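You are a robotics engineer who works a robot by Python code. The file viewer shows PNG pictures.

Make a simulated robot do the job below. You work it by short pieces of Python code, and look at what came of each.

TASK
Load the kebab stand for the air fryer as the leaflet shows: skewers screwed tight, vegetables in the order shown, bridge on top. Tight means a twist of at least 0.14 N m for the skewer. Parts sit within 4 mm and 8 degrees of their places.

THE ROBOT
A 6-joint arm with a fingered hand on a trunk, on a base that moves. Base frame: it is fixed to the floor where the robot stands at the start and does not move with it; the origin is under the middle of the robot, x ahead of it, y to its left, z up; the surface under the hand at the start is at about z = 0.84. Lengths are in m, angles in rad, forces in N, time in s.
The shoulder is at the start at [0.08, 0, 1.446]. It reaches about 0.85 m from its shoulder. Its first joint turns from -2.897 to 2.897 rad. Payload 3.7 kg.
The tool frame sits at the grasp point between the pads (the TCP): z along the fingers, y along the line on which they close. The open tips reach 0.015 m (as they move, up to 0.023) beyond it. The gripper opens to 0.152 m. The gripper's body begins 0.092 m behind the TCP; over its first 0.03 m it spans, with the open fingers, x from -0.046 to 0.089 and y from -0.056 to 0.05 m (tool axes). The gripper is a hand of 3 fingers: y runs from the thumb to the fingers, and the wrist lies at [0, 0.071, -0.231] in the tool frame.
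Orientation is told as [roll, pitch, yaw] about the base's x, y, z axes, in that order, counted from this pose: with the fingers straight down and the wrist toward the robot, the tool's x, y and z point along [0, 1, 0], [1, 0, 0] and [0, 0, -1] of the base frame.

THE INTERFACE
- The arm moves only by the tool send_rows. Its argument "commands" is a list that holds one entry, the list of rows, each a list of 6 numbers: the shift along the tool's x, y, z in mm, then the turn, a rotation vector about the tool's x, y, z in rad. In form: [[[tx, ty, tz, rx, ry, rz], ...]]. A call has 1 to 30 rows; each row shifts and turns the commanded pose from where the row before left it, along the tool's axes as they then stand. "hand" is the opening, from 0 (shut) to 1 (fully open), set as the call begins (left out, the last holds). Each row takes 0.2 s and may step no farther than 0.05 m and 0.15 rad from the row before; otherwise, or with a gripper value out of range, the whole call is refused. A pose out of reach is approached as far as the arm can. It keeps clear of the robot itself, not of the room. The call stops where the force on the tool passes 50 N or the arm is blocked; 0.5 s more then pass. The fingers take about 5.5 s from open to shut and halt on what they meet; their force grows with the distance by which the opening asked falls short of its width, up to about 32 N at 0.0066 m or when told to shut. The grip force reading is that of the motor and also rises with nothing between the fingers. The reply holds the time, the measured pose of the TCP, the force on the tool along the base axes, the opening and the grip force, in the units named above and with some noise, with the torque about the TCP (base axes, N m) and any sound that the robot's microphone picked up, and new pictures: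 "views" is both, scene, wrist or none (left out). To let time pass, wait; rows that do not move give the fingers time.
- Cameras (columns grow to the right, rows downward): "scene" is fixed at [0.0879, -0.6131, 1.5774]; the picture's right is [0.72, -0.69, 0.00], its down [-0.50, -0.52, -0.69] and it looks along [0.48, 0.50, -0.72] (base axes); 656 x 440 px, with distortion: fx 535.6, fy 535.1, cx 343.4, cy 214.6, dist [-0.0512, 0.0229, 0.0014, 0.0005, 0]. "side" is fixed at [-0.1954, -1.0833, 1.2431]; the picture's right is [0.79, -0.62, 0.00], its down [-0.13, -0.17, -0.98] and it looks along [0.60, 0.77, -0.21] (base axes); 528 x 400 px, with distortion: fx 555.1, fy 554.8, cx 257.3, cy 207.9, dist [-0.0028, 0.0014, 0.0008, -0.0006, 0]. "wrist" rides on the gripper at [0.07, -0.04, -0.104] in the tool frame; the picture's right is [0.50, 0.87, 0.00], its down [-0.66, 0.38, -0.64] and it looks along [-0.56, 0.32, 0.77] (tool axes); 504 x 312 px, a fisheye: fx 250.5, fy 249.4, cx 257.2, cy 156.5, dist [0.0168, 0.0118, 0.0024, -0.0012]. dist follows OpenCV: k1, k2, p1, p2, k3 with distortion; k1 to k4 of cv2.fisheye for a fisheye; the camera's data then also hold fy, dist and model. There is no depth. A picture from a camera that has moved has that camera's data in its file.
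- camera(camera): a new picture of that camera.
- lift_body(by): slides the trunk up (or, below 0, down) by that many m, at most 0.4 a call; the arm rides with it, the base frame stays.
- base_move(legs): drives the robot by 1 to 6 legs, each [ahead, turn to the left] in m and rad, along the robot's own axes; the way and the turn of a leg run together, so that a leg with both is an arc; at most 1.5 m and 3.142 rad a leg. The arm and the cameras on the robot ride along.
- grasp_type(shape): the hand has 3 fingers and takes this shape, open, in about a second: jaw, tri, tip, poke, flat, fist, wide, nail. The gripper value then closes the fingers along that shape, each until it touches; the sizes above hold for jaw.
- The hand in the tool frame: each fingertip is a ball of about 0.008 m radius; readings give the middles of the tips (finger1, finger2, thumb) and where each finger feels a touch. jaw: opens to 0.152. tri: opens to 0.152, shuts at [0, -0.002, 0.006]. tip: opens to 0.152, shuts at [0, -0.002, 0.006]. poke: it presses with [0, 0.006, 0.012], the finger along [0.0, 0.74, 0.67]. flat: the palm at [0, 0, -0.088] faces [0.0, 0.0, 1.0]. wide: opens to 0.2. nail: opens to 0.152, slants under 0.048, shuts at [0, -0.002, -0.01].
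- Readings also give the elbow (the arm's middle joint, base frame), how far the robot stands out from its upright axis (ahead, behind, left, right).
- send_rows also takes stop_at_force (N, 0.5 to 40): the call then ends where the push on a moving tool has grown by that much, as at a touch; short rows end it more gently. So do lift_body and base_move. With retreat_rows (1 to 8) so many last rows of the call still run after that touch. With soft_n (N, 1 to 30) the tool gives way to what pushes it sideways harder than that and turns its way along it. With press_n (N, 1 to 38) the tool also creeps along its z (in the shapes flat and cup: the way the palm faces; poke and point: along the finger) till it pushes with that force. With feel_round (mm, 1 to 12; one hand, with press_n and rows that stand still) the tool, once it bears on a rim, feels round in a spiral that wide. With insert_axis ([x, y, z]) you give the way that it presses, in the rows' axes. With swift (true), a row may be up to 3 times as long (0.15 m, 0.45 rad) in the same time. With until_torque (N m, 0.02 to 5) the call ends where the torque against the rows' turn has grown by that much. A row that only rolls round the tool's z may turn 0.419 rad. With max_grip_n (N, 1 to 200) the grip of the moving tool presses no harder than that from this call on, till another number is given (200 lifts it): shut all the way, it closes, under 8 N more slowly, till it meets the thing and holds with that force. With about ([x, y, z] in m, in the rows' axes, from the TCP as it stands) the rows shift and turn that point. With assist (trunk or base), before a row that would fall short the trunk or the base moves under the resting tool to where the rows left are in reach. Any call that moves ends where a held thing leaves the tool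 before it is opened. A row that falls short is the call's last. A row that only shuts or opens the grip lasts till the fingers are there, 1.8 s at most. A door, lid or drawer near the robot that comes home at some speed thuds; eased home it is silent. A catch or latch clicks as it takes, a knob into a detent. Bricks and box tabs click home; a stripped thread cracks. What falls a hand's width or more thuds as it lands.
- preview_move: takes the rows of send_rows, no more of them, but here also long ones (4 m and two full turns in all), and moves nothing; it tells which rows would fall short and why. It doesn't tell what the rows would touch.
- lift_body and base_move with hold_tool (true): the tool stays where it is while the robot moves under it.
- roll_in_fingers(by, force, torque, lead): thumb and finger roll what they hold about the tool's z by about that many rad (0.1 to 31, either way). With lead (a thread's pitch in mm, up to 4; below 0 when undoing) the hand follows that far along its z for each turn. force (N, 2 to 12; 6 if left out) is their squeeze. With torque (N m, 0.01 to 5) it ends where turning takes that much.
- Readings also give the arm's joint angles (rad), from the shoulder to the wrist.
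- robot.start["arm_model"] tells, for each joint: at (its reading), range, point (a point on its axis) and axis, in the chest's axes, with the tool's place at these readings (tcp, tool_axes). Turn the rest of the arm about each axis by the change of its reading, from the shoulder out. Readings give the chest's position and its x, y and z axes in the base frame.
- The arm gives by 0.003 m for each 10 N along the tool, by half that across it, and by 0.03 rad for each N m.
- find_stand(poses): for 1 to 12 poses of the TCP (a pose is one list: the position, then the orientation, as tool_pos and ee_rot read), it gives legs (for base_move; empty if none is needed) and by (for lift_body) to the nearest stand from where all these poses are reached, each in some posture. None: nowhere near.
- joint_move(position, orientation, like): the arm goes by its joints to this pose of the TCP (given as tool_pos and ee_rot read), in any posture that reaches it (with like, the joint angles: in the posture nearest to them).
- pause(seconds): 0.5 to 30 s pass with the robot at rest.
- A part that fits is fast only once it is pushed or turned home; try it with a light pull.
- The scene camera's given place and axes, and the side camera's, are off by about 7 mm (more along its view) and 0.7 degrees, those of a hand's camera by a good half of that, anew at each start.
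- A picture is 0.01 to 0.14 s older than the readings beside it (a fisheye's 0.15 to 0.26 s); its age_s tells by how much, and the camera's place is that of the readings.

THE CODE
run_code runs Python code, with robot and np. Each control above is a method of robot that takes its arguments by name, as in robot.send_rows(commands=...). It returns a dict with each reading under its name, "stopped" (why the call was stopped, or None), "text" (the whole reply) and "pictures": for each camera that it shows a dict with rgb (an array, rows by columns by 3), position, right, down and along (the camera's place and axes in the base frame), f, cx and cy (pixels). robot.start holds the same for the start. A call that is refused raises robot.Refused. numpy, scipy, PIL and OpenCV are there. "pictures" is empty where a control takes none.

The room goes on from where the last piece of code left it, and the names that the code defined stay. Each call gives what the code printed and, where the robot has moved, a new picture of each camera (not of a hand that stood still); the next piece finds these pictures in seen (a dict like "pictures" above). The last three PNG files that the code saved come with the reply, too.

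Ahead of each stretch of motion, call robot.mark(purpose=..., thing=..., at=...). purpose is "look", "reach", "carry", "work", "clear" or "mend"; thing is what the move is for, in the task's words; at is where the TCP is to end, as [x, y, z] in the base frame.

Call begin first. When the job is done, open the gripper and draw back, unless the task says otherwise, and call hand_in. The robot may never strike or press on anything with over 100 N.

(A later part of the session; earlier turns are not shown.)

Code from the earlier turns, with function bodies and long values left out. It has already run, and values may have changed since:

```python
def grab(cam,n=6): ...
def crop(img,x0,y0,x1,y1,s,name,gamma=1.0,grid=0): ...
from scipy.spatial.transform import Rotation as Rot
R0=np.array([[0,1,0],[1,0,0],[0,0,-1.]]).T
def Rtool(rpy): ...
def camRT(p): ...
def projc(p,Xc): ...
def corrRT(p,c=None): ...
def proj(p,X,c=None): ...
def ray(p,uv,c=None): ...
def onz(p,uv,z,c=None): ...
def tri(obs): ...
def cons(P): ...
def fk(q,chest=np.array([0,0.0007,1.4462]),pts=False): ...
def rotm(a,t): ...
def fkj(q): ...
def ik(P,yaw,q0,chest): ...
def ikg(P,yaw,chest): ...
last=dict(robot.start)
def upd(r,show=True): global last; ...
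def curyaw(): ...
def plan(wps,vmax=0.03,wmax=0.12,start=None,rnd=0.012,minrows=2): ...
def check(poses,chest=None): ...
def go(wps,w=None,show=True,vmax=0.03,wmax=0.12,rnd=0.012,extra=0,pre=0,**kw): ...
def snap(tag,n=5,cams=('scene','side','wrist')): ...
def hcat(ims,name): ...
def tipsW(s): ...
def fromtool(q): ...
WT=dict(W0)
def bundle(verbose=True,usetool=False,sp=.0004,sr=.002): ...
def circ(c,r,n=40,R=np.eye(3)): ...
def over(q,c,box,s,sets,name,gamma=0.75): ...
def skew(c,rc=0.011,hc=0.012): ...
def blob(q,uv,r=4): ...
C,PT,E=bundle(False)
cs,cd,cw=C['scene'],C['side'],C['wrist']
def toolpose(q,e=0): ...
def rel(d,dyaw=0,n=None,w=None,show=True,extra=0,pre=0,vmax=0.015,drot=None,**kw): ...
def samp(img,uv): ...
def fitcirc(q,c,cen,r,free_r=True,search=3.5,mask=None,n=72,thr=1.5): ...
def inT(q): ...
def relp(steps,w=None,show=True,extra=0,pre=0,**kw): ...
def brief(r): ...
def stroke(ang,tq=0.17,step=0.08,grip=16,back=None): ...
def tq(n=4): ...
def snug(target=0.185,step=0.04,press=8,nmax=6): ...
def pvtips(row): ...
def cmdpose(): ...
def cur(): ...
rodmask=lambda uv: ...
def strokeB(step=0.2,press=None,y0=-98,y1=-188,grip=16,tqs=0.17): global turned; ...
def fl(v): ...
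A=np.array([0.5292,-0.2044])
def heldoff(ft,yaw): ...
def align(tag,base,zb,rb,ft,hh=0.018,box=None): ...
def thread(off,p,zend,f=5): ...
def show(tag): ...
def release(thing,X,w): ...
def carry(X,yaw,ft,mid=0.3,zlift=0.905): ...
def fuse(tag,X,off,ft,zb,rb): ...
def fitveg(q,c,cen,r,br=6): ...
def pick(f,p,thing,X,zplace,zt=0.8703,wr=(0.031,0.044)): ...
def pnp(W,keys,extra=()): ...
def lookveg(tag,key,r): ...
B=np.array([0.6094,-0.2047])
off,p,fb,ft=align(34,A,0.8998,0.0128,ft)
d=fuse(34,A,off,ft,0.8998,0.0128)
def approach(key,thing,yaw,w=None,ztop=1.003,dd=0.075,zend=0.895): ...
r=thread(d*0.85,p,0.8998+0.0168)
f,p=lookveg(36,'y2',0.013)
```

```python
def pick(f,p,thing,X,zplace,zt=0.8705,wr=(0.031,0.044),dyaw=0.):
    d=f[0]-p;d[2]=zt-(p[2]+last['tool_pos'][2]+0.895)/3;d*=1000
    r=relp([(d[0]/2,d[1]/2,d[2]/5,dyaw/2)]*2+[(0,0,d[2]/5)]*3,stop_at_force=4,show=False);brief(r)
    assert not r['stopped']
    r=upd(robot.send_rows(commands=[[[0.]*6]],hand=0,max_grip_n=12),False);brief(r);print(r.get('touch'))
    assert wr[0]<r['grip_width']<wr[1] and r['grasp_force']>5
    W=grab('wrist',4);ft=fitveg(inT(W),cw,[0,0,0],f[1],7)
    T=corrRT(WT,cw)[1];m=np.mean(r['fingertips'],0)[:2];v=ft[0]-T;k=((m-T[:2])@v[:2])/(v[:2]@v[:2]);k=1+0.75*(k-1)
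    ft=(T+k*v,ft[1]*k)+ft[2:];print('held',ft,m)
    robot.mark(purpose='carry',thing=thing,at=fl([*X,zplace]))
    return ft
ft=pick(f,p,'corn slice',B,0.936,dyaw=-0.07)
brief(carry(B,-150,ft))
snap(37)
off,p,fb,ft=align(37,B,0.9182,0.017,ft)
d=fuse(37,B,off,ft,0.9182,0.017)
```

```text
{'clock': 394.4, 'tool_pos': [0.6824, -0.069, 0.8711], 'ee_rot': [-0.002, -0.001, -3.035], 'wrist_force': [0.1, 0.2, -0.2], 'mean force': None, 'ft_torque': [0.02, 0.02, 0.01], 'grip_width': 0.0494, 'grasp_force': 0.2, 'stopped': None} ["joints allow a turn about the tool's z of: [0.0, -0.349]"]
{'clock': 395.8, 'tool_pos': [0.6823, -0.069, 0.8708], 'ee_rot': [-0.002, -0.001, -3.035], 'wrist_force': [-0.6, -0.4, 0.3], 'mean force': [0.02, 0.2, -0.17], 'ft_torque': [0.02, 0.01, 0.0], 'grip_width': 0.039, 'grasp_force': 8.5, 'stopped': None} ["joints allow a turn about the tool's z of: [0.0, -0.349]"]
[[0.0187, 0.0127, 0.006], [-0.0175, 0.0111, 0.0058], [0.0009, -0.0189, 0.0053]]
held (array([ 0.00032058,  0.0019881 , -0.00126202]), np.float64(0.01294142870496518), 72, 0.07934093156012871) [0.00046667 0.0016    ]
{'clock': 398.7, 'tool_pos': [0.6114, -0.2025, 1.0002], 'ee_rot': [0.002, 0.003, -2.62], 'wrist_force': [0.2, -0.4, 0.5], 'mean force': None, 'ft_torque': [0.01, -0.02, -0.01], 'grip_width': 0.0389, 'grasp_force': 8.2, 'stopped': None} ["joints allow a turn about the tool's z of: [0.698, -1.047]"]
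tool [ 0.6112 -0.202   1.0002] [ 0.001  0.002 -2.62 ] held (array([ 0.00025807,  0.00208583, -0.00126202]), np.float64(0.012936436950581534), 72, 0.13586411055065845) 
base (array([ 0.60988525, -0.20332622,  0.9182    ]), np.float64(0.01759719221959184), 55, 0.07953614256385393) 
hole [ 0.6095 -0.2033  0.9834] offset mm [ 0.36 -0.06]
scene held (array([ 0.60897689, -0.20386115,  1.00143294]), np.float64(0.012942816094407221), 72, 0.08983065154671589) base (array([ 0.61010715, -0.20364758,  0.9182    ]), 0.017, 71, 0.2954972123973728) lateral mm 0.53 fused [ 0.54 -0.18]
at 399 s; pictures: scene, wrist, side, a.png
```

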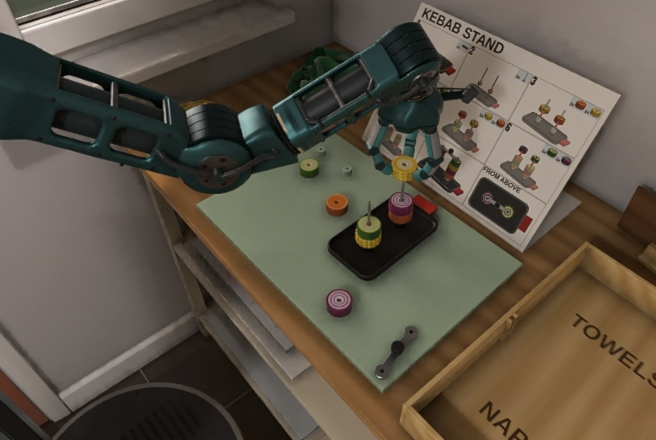

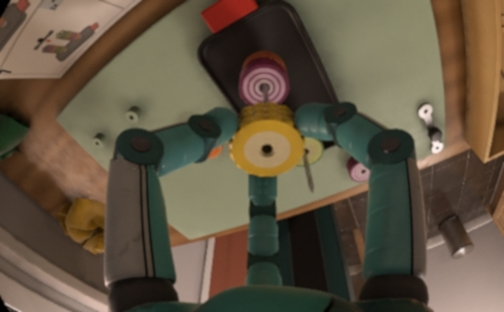

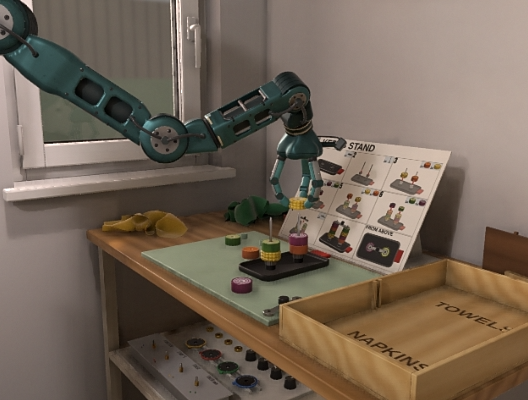

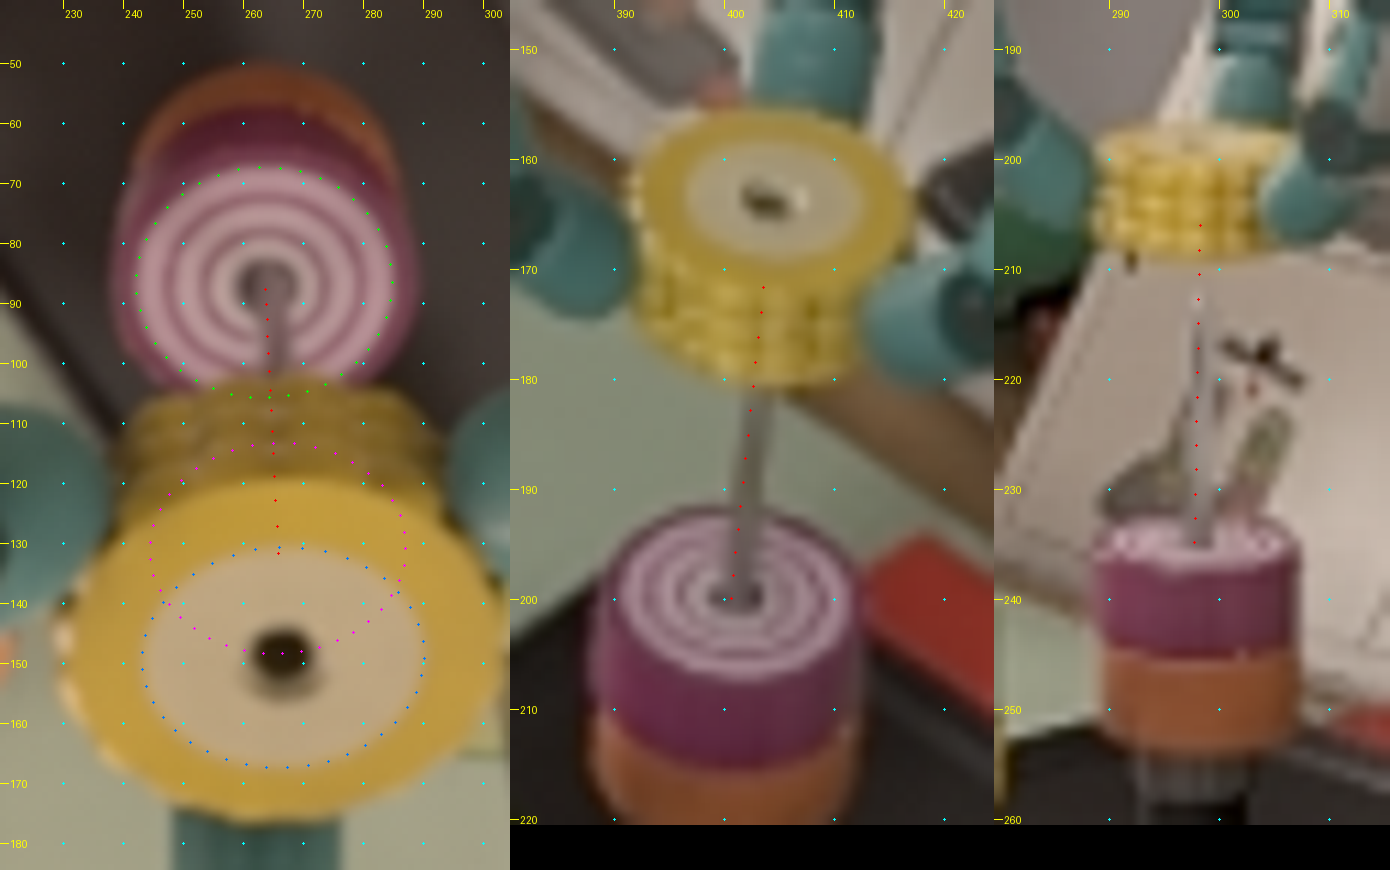

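```python
r=thread(d*0.85,p,0.9182+0.018)
snap(38);show(38)
assert abs(r['tool_pos'][2]-0.936)<0.003
release('corn slice',B,0.050)
approach('o1','carrot slice',-148)
f,p=lookveg(39,'o1',0.020)
```

```text
clock: 402.8
tool_pos: [0.6116, -0.2039, 0.9367]
ee_rot: [0.002, 0.003, -2.62]
wrist_force: [0.0, -0.4, 0.9]
ft_torque: [0.03, 0.01, 0.01]
grip_width: 0.0392
grasp_force: 9.0
fingertips: [[0.0252, 0.014, 0.0063], [-0.0234, 0.0145, 0.0058], [0.0003, -0.0246, 0.0046]]
touch: [[0.0187, 0.013, 0.0054], [-0.0186, 0.0111, 0.0052], [0.0013, -0.0185, 0.0045]]
joint angles: [0.469, 0.782, 0.0, 1.061, 0.574, -1.435, 2.19]
joints allow a turn about the tool's z of: [0.698, -0.698]
chest position: [0.0008, -0.0004, 1.3497]
{'clock': 404.1, 'tool_pos': [0.6119, -0.2037, 0.9363], 'ee_rot': [0.002, 0.003, -2.62], 'wrist_force': [0.2, -1.0, 0.3], 'mean force': [0.03, -0.18, 0.46], 'ft_torque': [0.0, -0.03, 0.03], 'grip_width': 0.0505, 'grasp_force': 0.1, 'stopped': None} ["joints allow a turn about the tool's z of: [0.698, -0.698]"]
{'clock': 406.7, 'tool_pos': [0.5588, -0.0951, 0.895], 'ee_rot': [-0.002, -0.002, -2.583], 'wrist_force': [-0.3, 0.3, 0.0], 'mean force': None, 'ft_torque': [0.0, -0.01, -0.02], 'grip_width': 0.051, 'grasp_force': 0.1, 'stopped': None} ["joints allow a turn about the tool's z of: [0.524, -1.047]"]
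[ 0.559  -0.0946  0.8944] [-0.    -0.004 -2.583]
(array([ 0.55863272, -0.09569466,  0.87036697]), np.float64(0.01956327676218709), 72, 0.14147382634110314) [ 0.55938214 -0.09445836  0.87036697] offset [-0.3 -1.1]
at 407 s; pictures: scene, wrist, side, a.png, b.png
```

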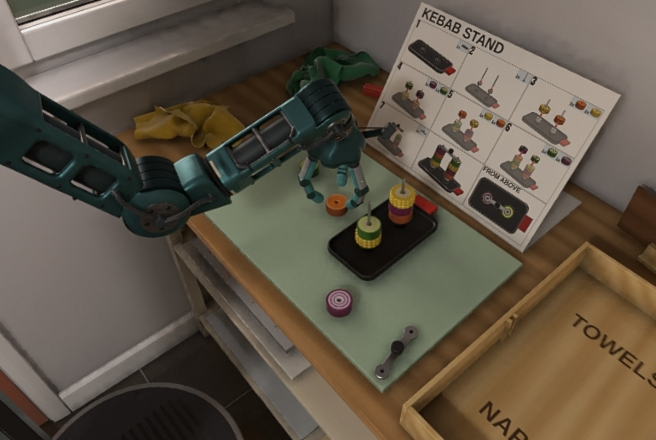

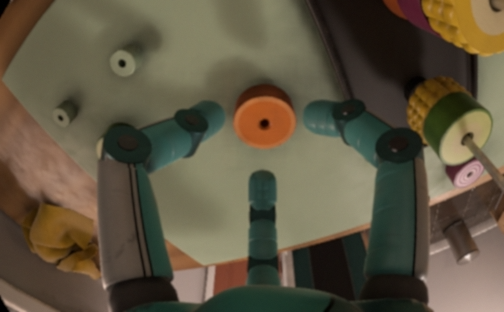

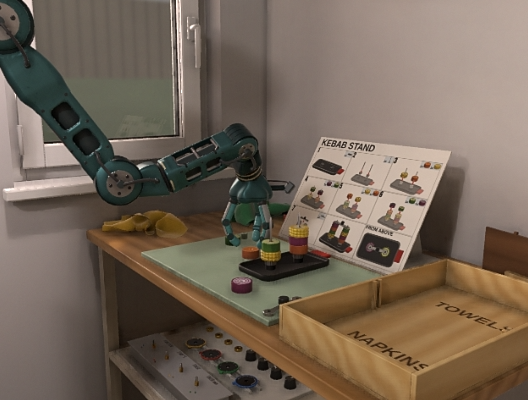

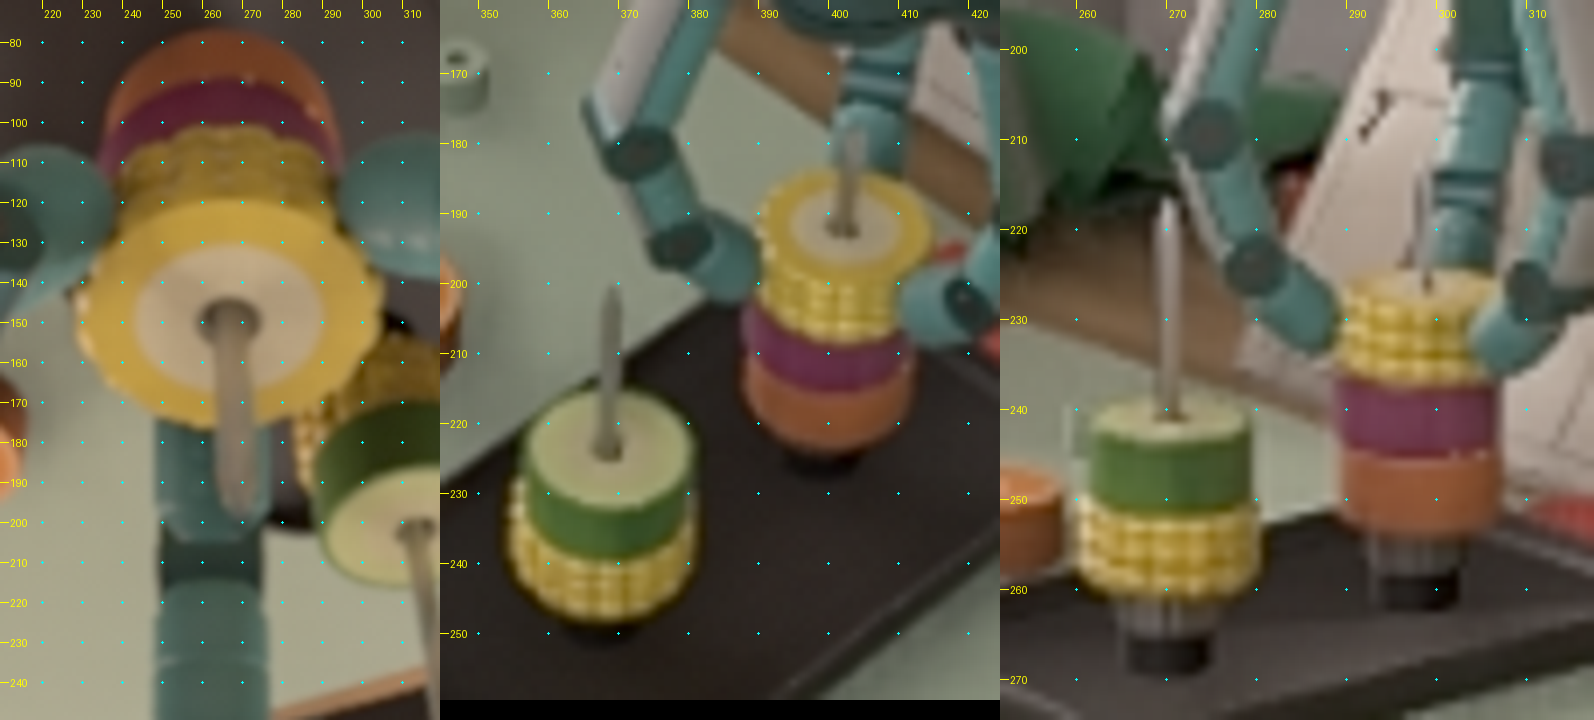

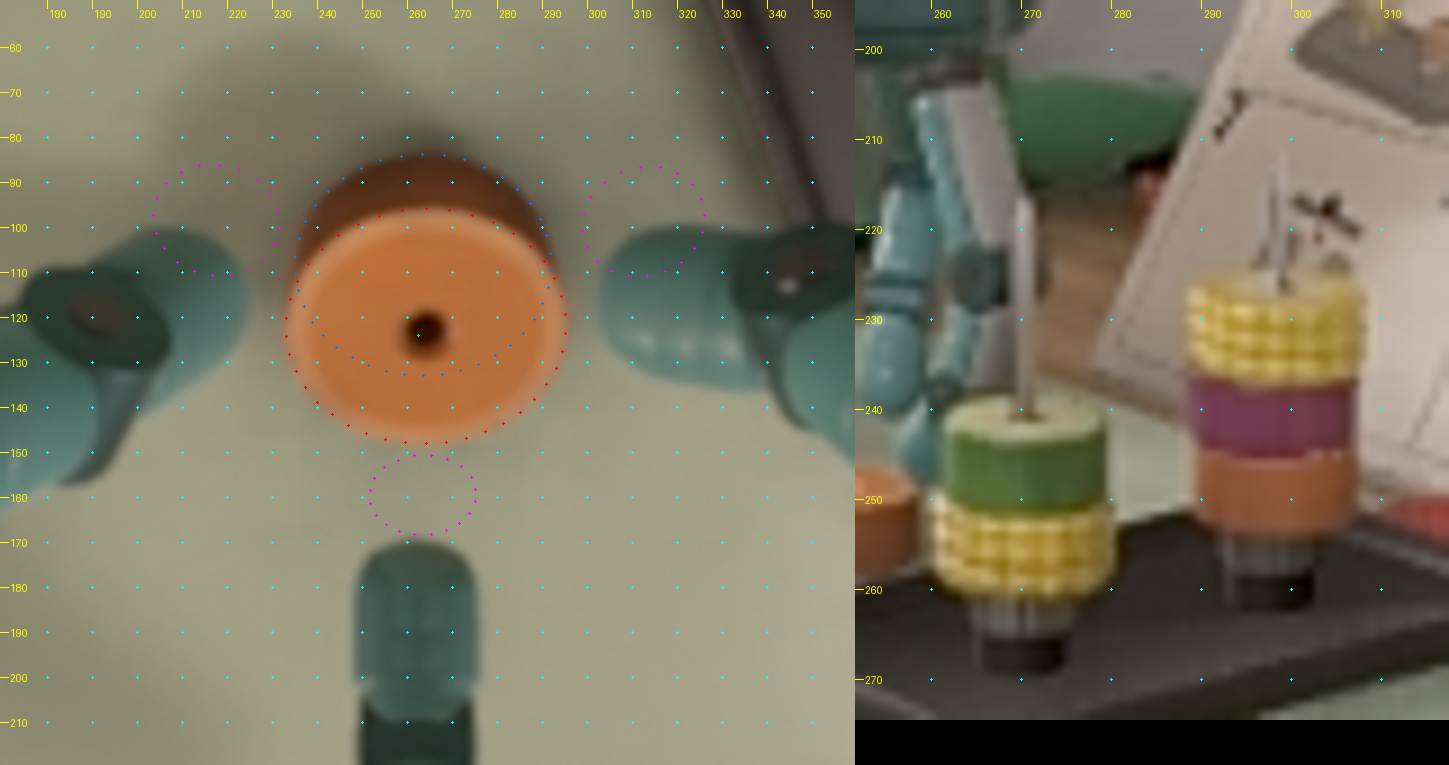

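```python
A=np.array([0.5296,-0.2043])
ft=pick(f,p,'carrot slice',A,0.936)
brief(carry(A,-154,ft))
snap(40)
off,p,fb,ft=align(40,A,0.9182,0.0177,ft)
d=fuse(40,A,off,ft,0.9182,0.0177)
```

```text
{'clock': 408.2, 'tool_pos': [0.5583, -0.0969, 0.8708], 'ee_rot': [-0.002, -0.002, -2.583], 'wrist_force': [-0.2, 1.0, -0.9], 'mean force': None, 'ft_torque': [-0.02, 0.0, 0.01], 'grip_width': 0.051, 'grasp_force': 0.1, 'stopped': None} ["joints allow a turn about the tool's z of: [0.524, -1.396]"]
{'clock': 409.6, 'tool_pos': [0.5583, -0.0972, 0.8704], 'ee_rot': [-0.002, -0.002, -2.583], 'wrist_force': [-0.4, 0.4, -0.1], 'mean force': [-0.34, -0.12, 0.14], 'ft_torque': [0.01, 0.02, 0.0], 'grip_width': 0.0365, 'grasp_force': 8.4, 'stopped': None} ["joints allow a turn about the tool's z of: [0.524, -1.396]"]
[[0.0189, 0.009, 0.0061], [-0.0161, 0.0096, 0.0052], [0.001, -0.0205, 0.0062]]
held (array([ 0.00029212, -0.0007019 , -0.0013329 ]), np.float64(0.02010058920107263), 72, 0.22216501545404813) [ 0.00076667 -0.0006    ]
{'clock': 412.3, 'tool_pos': [0.5281, -0.2058, 1.0011], 'ee_rot': [-0.003, -0.004, -2.688], 'wrist_force': [-0.2, 0.5, 0.3], 'mean force': None, 'ft_torque': [-0.01, -0.01, -0.01], 'grip_width': 0.0365, 'grasp_force': 8.6, 'stopped': None} ["joints allow a turn about the tool's z of: [0.698, -0.524]"]
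tool [ 0.5293 -0.2049  1.0019] [-0.005 -0.003 -2.689] held (array([ 0.00009675, -0.00077596, -0.0013329 ]), np.float64(0.020026473144758666), 72, 0.21999308821642177) 
base (array([ 0.52966834, -0.20439352,  0.9182    ]), np.float64(0.01871391200047781), 57, 0.20938839719357927) 
hole [ 0.53   -0.2046  0.9853] offset mm [-0.29  0.19]
scene held (array([ 0.53017398, -0.20517704,  1.00326569]), np.float64(0.019949199037280745), 66, 0.20001009894557173) base (array([ 0.53110843, -0.20457763,  0.9182    ]), 0.0177, 72, 0.3919036124856746) lateral mm 0.19 fused [ 0.06 -0.06]
at 412 s; pictures: scene, wrist, side, a.png
```

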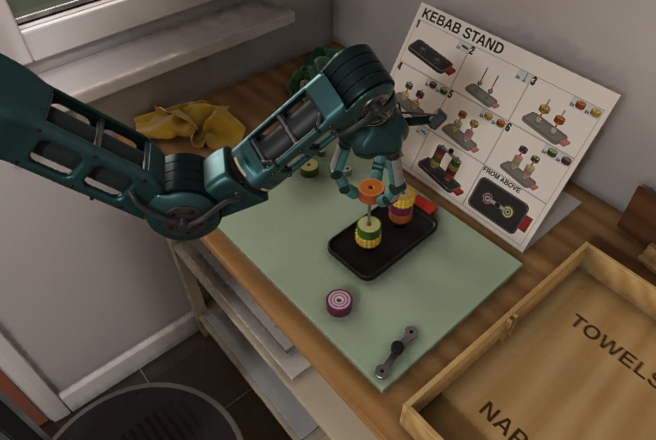

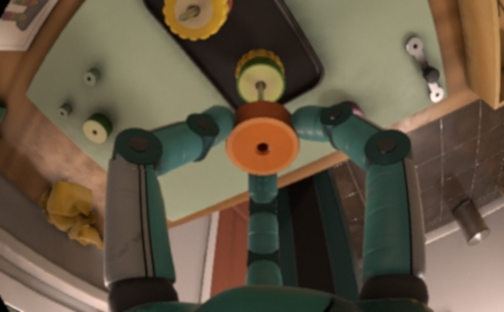

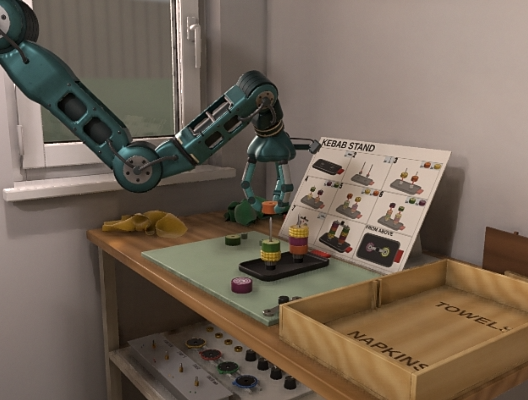

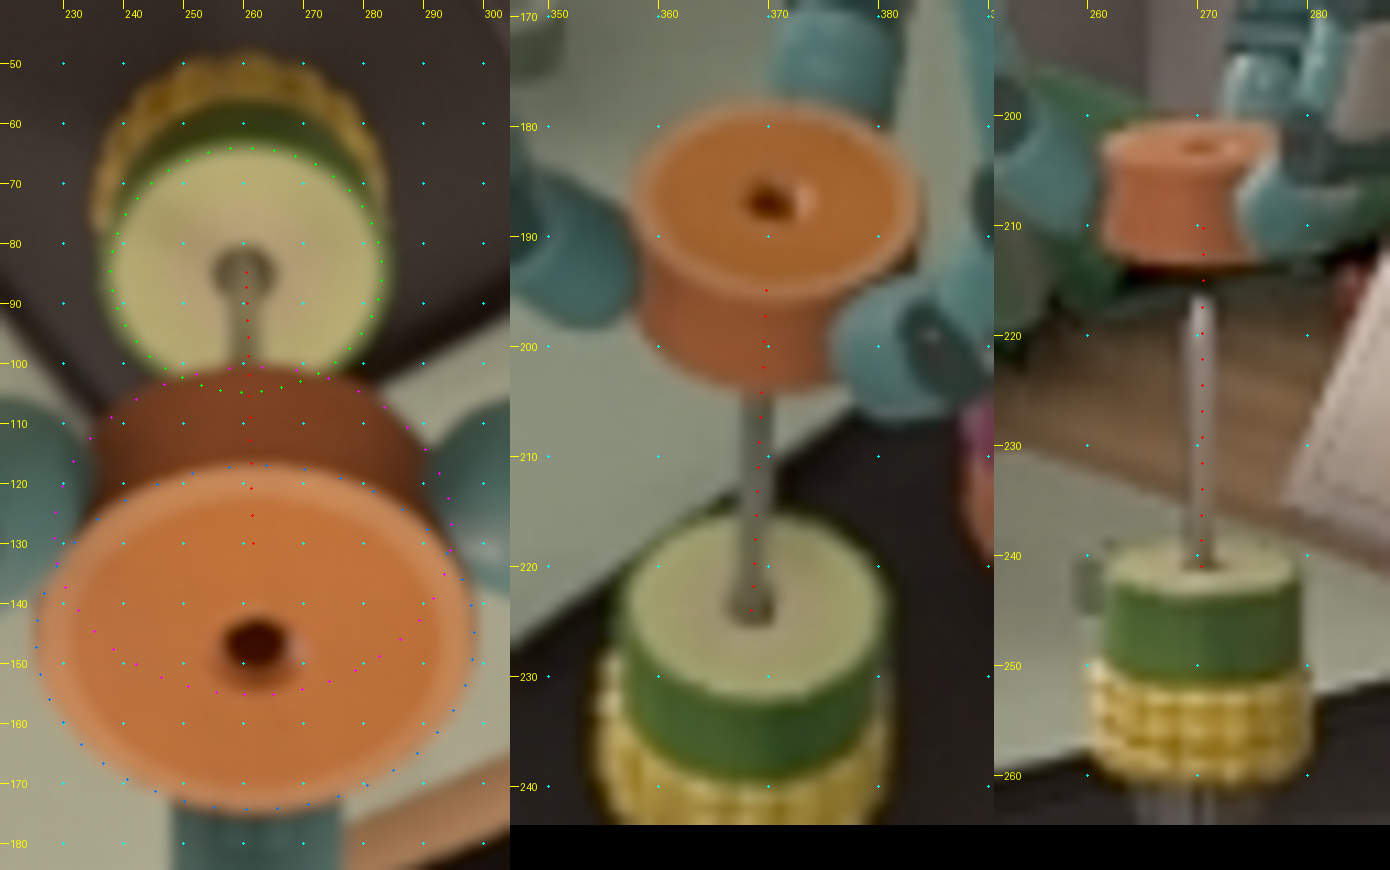

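```python
r=thread(d*0.85,p,0.9182+0.0178)
snap(41);show(41)
assert abs(r['tool_pos'][2]-0.936)<0.003
release('carrot slice',A,0.049)
approach('g1','courgette slice',-138)
f,p=lookveg(42,'g1',0.0178)
```

```text
clock: 416.4
tool_pos: [0.5295, -0.2053, 0.9361]
ee_rot: [0.0, -0.001, -2.689]
wrist_force: [-0.3, -0.5, 3.3]
ft_torque: [0.02, -0.02, 0.05]
grip_width: 0.0387
grasp_force: 12.6
fingertips: [[0.0229, 0.0138, 0.0059], [-0.0206, 0.0119, 0.0061], [-0.0004, -0.0263, 0.0043]]
touch: [[0.0191, 0.0094, 0.0056], [-0.0163, 0.0097, 0.0057], [0.0011, -0.0197, 0.0045]]
joint angles: [0.548, 0.538, 0.0, 1.524, 0.572, -1.628, 2.304]
joints allow a turn about the tool's z of: [0.698, -0.698]
chest position: [-0.0008, -0.0004, 1.3492]
{'clock': 417.8, 'tool_pos': [0.5288, -0.2049, 0.9338], 'ee_rot': [-0.002, -0.001, -2.689], 'wrist_force': [0.1, 0.0, 0.7], 'mean force': [-0.08, 0.06, 1.36], 'ft_torque': [-0.01, 0.0, 0.01], 'grip_width': 0.0472, 'grasp_force': 0.0, 'stopped': None} ["joints allow a turn about the tool's z of: [0.698, -0.698]"]
{'clock': 421.4, 'tool_pos': [0.5889, 0.0194, 0.8935], 'ee_rot': [-0.004, -0.002, -2.408], 'wrist_force': [-1.0, 0.0, -0.1], 'mean force': None, 'ft_torque': [0.0, -0.02, -0.01], 'grip_width': 0.0481, 'grasp_force': 0.0, 'stopped': None} ["joints allow a turn about the tool's z of: [0.524, -1.745]"]
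[0.5888 0.0187 0.8928] [-0.002 -0.001 -2.408]
(array([0.58902313, 0.01839189, 0.87030043]), np.float64(0.01788795131957561), 72, 0.0787902098970734) [0.58959998 0.01865005 0.87030043] offset [ 0.3 -0.3]
at 421 s; pictures: scene, wrist, side, a.png, b.png
```

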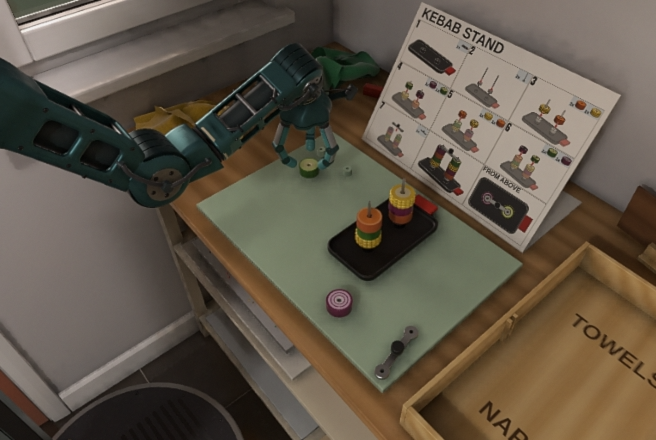

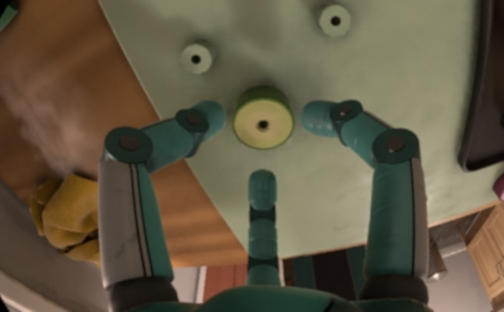

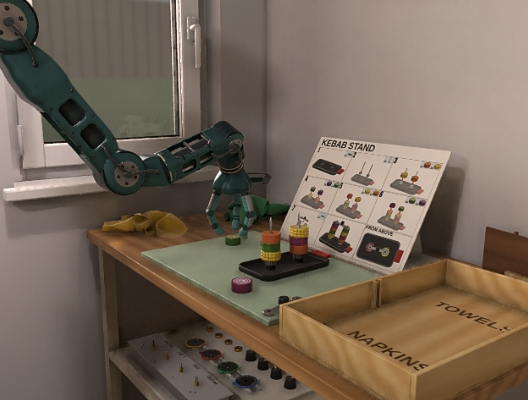

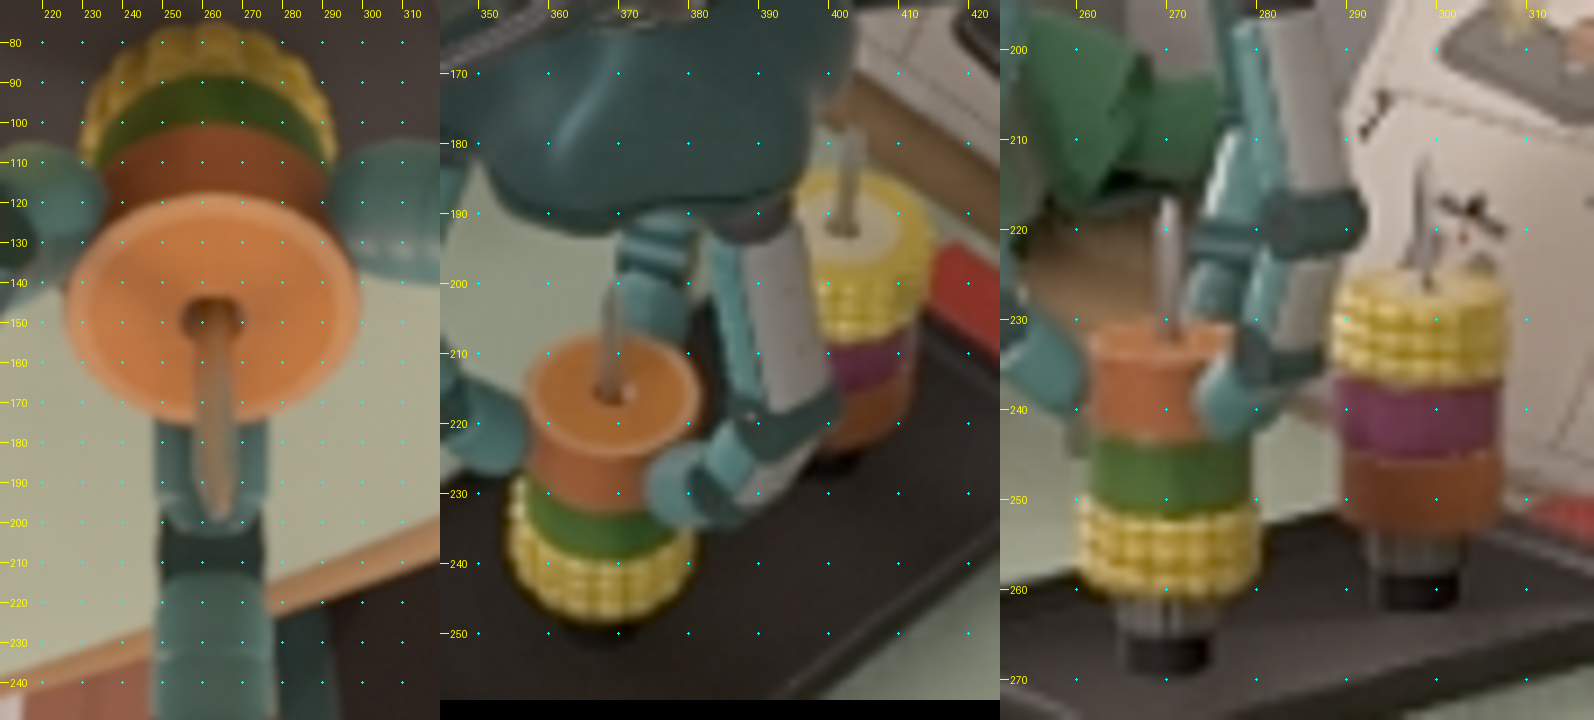

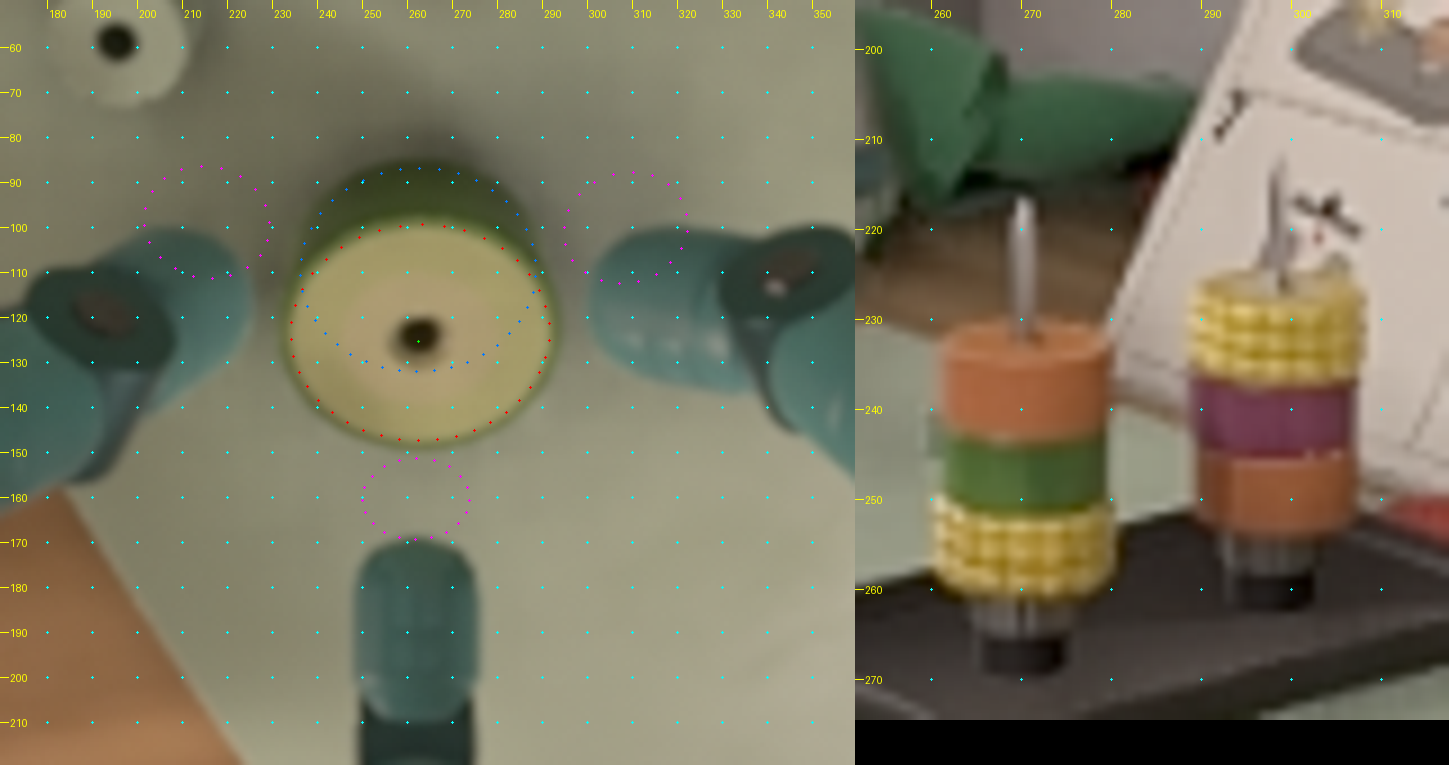

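```python
ft=pick(f,p,'courgette slice',B,0.954)
brief(carry(B,-150,ft))
snap(43)
off,p,fb,ft=align(43,B,0.9362,0.0128,ft)
d=fuse(43,B,off,ft,0.9362,0.0128)
```

```text
{'clock': 422.9, 'tool_pos': [0.5901, 0.0178, 0.8728], 'ee_rot': [-0.004, -0.002, -2.408], 'wrist_force': [0.6, -0.2, 0.2], 'mean force': None, 'ft_torque': [0.02, -0.04, 0.03], 'grip_width': 0.0481, 'grasp_force': 0.0, 'stopped': None} ["joints allow a turn about the tool's z of: [0.524, -1.396]"]
{'clock': 424.1, 'tool_pos': [0.5902, 0.0177, 0.8729], 'ee_rot': [-0.004, -0.002, -2.408], 'wrist_force': [0.4, -0.2, 0.3], 'mean force': [-0.09, -0.07, -0.05], 'ft_torque': [-0.06, -0.03, 0.0], 'grip_width': 0.0354, 'grasp_force': 11.9, 'stopped': None} ["joints allow a turn about the tool's z of: [0.524, -1.396]"]
[[0.0158, 0.0089, 0.0056], [-0.0182, 0.0089, 0.0059], [-0.0008, -0.0202, 0.0059]]
held (array([-0.00053681, -0.00042424, -0.00076265]), np.float64(0.01780242211868711), 72, 0.151245068293991) [-0.0001 -0.0001]
{'clock': 427.4, 'tool_pos': [0.6099, -0.2049, 1.0007], 'ee_rot': [-0.002, 0.001, -2.617], 'wrist_force': [0.4, 0.2, -0.3], 'mean force': None, 'ft_torque': [-0.02, -0.01, -0.02], 'grip_width': 0.0357, 'grasp_force': 12.2, 'stopped': None} ["joints allow a turn about the tool's z of: [0.698, -1.047]"]
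tool [ 0.6101 -0.2054  1.0007] [-0.002  0.003 -2.618] held (array([-0.00072906, -0.00032373, -0.00076265]), np.float64(0.01786759058434796), 64, 0.14013533320357607) 
base (array([ 0.6092074 , -0.20476726,  0.9362    ]), np.float64(0.013224740109358032), 44, 0.09946374065229543) 
hole [ 0.6101 -0.2046  0.9835] offset mm [-0.85 -0.17]
scene held (array([ 0.60972837, -0.20438591,  1.00150362]), np.float64(0.01827998116960845), 72, 0.23576687807384916) base (array([ 0.61156691, -0.20363186,  0.9362    ]), 0.0128, 70, 0.13564093350252127) lateral mm 0.54 fused [-0.2  -0.57]
at 427 s; pictures: scene, wrist, side, a.png
```

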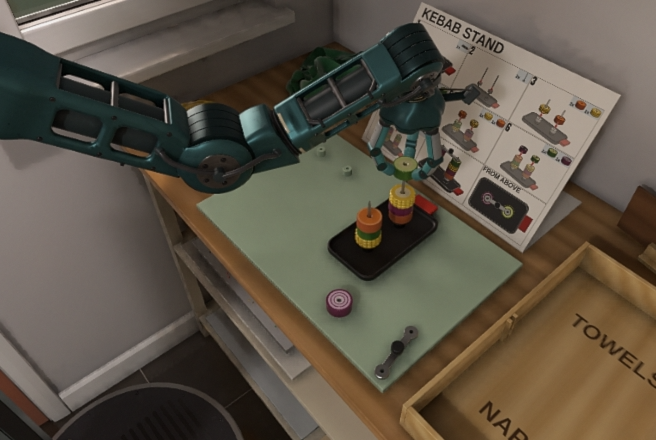

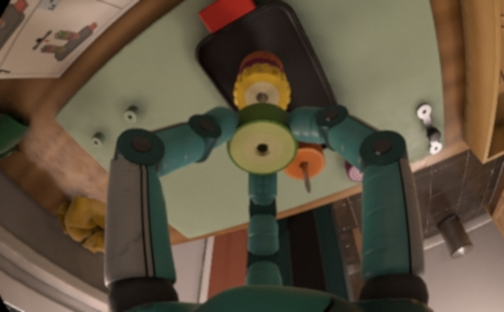

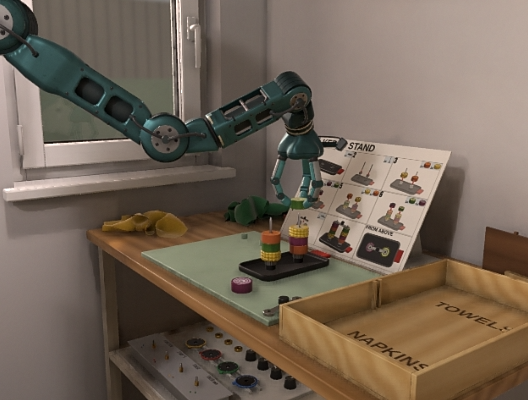

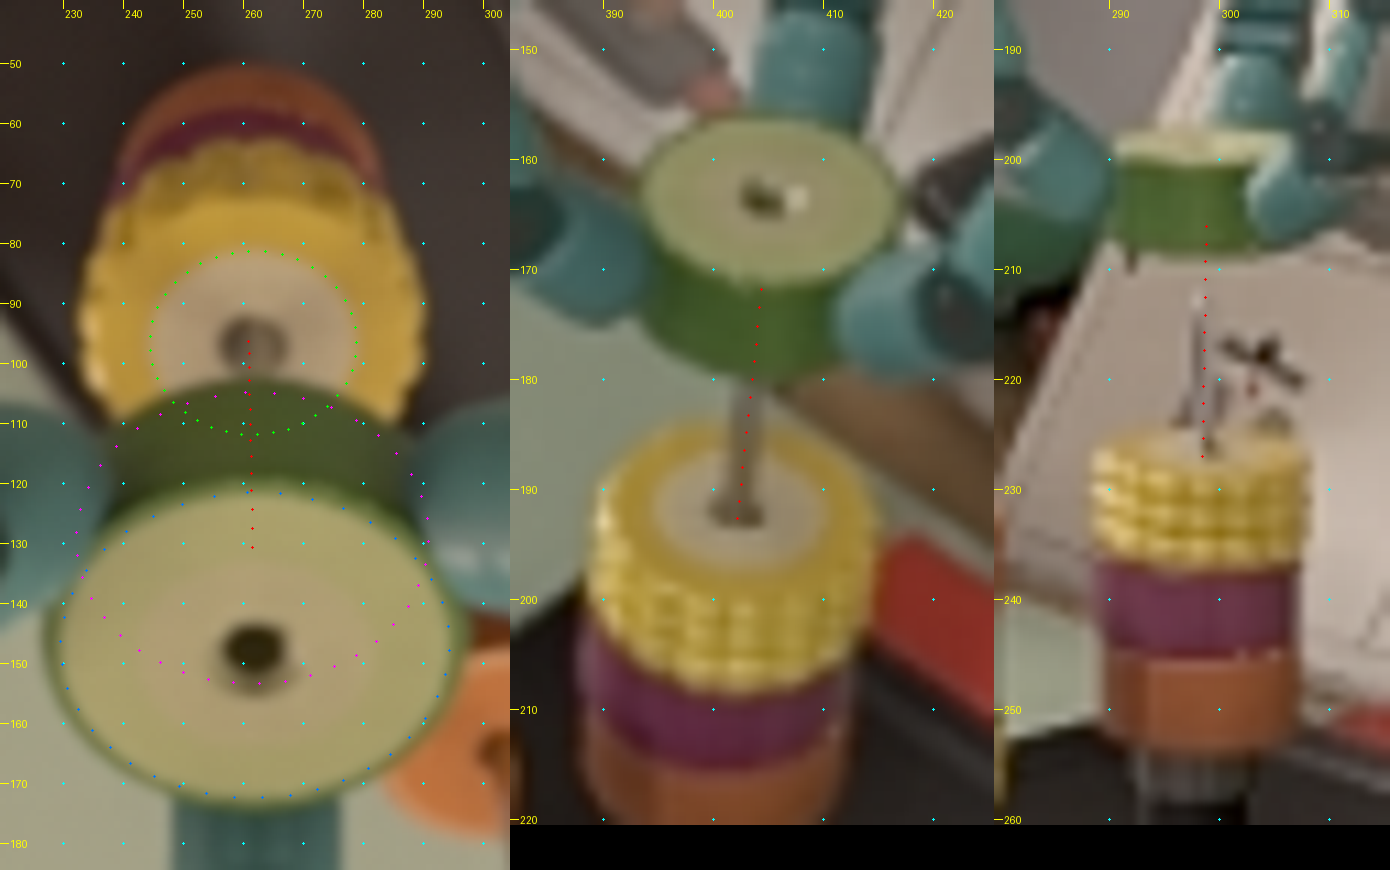

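```python
r=thread(d*0.85,p,0.9362+0.0186)
snap(44);show(44)
assert abs(r['tool_pos'][2]-0.9545)<0.003
release('courgette slice',B,0.051)
approach('p1','onion slice',-176,dd=0.155)
f,p=lookveg(45,'p1',0.017)
```

```text
clock: 431.2
tool_pos: [0.6092, -0.2069, 0.9563]
ee_rot: [-0.001, 0.001, -2.617]
wrist_force: [-0.2, 0.4, 0.9]
ft_torque: [0.01, 0.03, 0.0]
grip_width: 0.0359
grasp_force: 12.8
fingertips: [[0.0212, 0.0119, 0.006], [-0.0219, 0.013, 0.0061], [-0.0002, -0.025, 0.005]]
touch: [[0.0163, 0.0096, 0.0073], [-0.0176, 0.0089, 0.0058], [-0.0011, -0.0205, 0.0053]]
joint angles: [0.478, 0.792, 0.0, 1.114, 0.578, -1.497, 2.218]
joints allow a turn about the tool's z of: [0.698, -0.873]
chest position: [-0.0004, 0.0007, 1.3479]
stopped in row 14: the force on the tool changed by as much as was asked; the commanded pose now lies on the row's line, as far along as the tool got
{'clock': 432.4, 'tool_pos': [0.6091, -0.2056, 0.9557], 'ee_rot': [-0.002, 0.001, -2.617], 'wrist_force': [-0.7, -0.2, 0.7], 'mean force': [0.13, -0.05, 0.72], 'ft_torque': [0.02, 0.01, 0.01], 'grip_width': 0.0512, 'grasp_force': 0.1, 'stopped': None} ["joints allow a turn about the tool's z of: [0.698, -0.873]"]
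{'clock': 435.6, 'tool_pos': [0.4143, -0.2539, 0.8928], 'ee_rot': [-0.003, -0.001, -3.073], 'wrist_force': [-0.1, 0.3, 0.0], 'mean force': None, 'ft_torque': [-0.02, 0.0, 0.04], 'grip_width': 0.0515, 'grasp_force': 0.0, 'stopped': None} ["joints allow a turn about the tool's z of: [0.524, -0.873]"]
[ 0.4149 -0.2535  0.8931] [-0.002 -0.001 -3.075]
(array([ 0.41431355, -0.25674987,  0.87010277]), np.float64(0.017282988997253133), 72, 0.1442988125973325) [ 0.41527829 -0.25503348  0.87010277] offset [-0.6 -3.2]
at 436 s; pictures: scene, wrist, side, a.png, b.png
```

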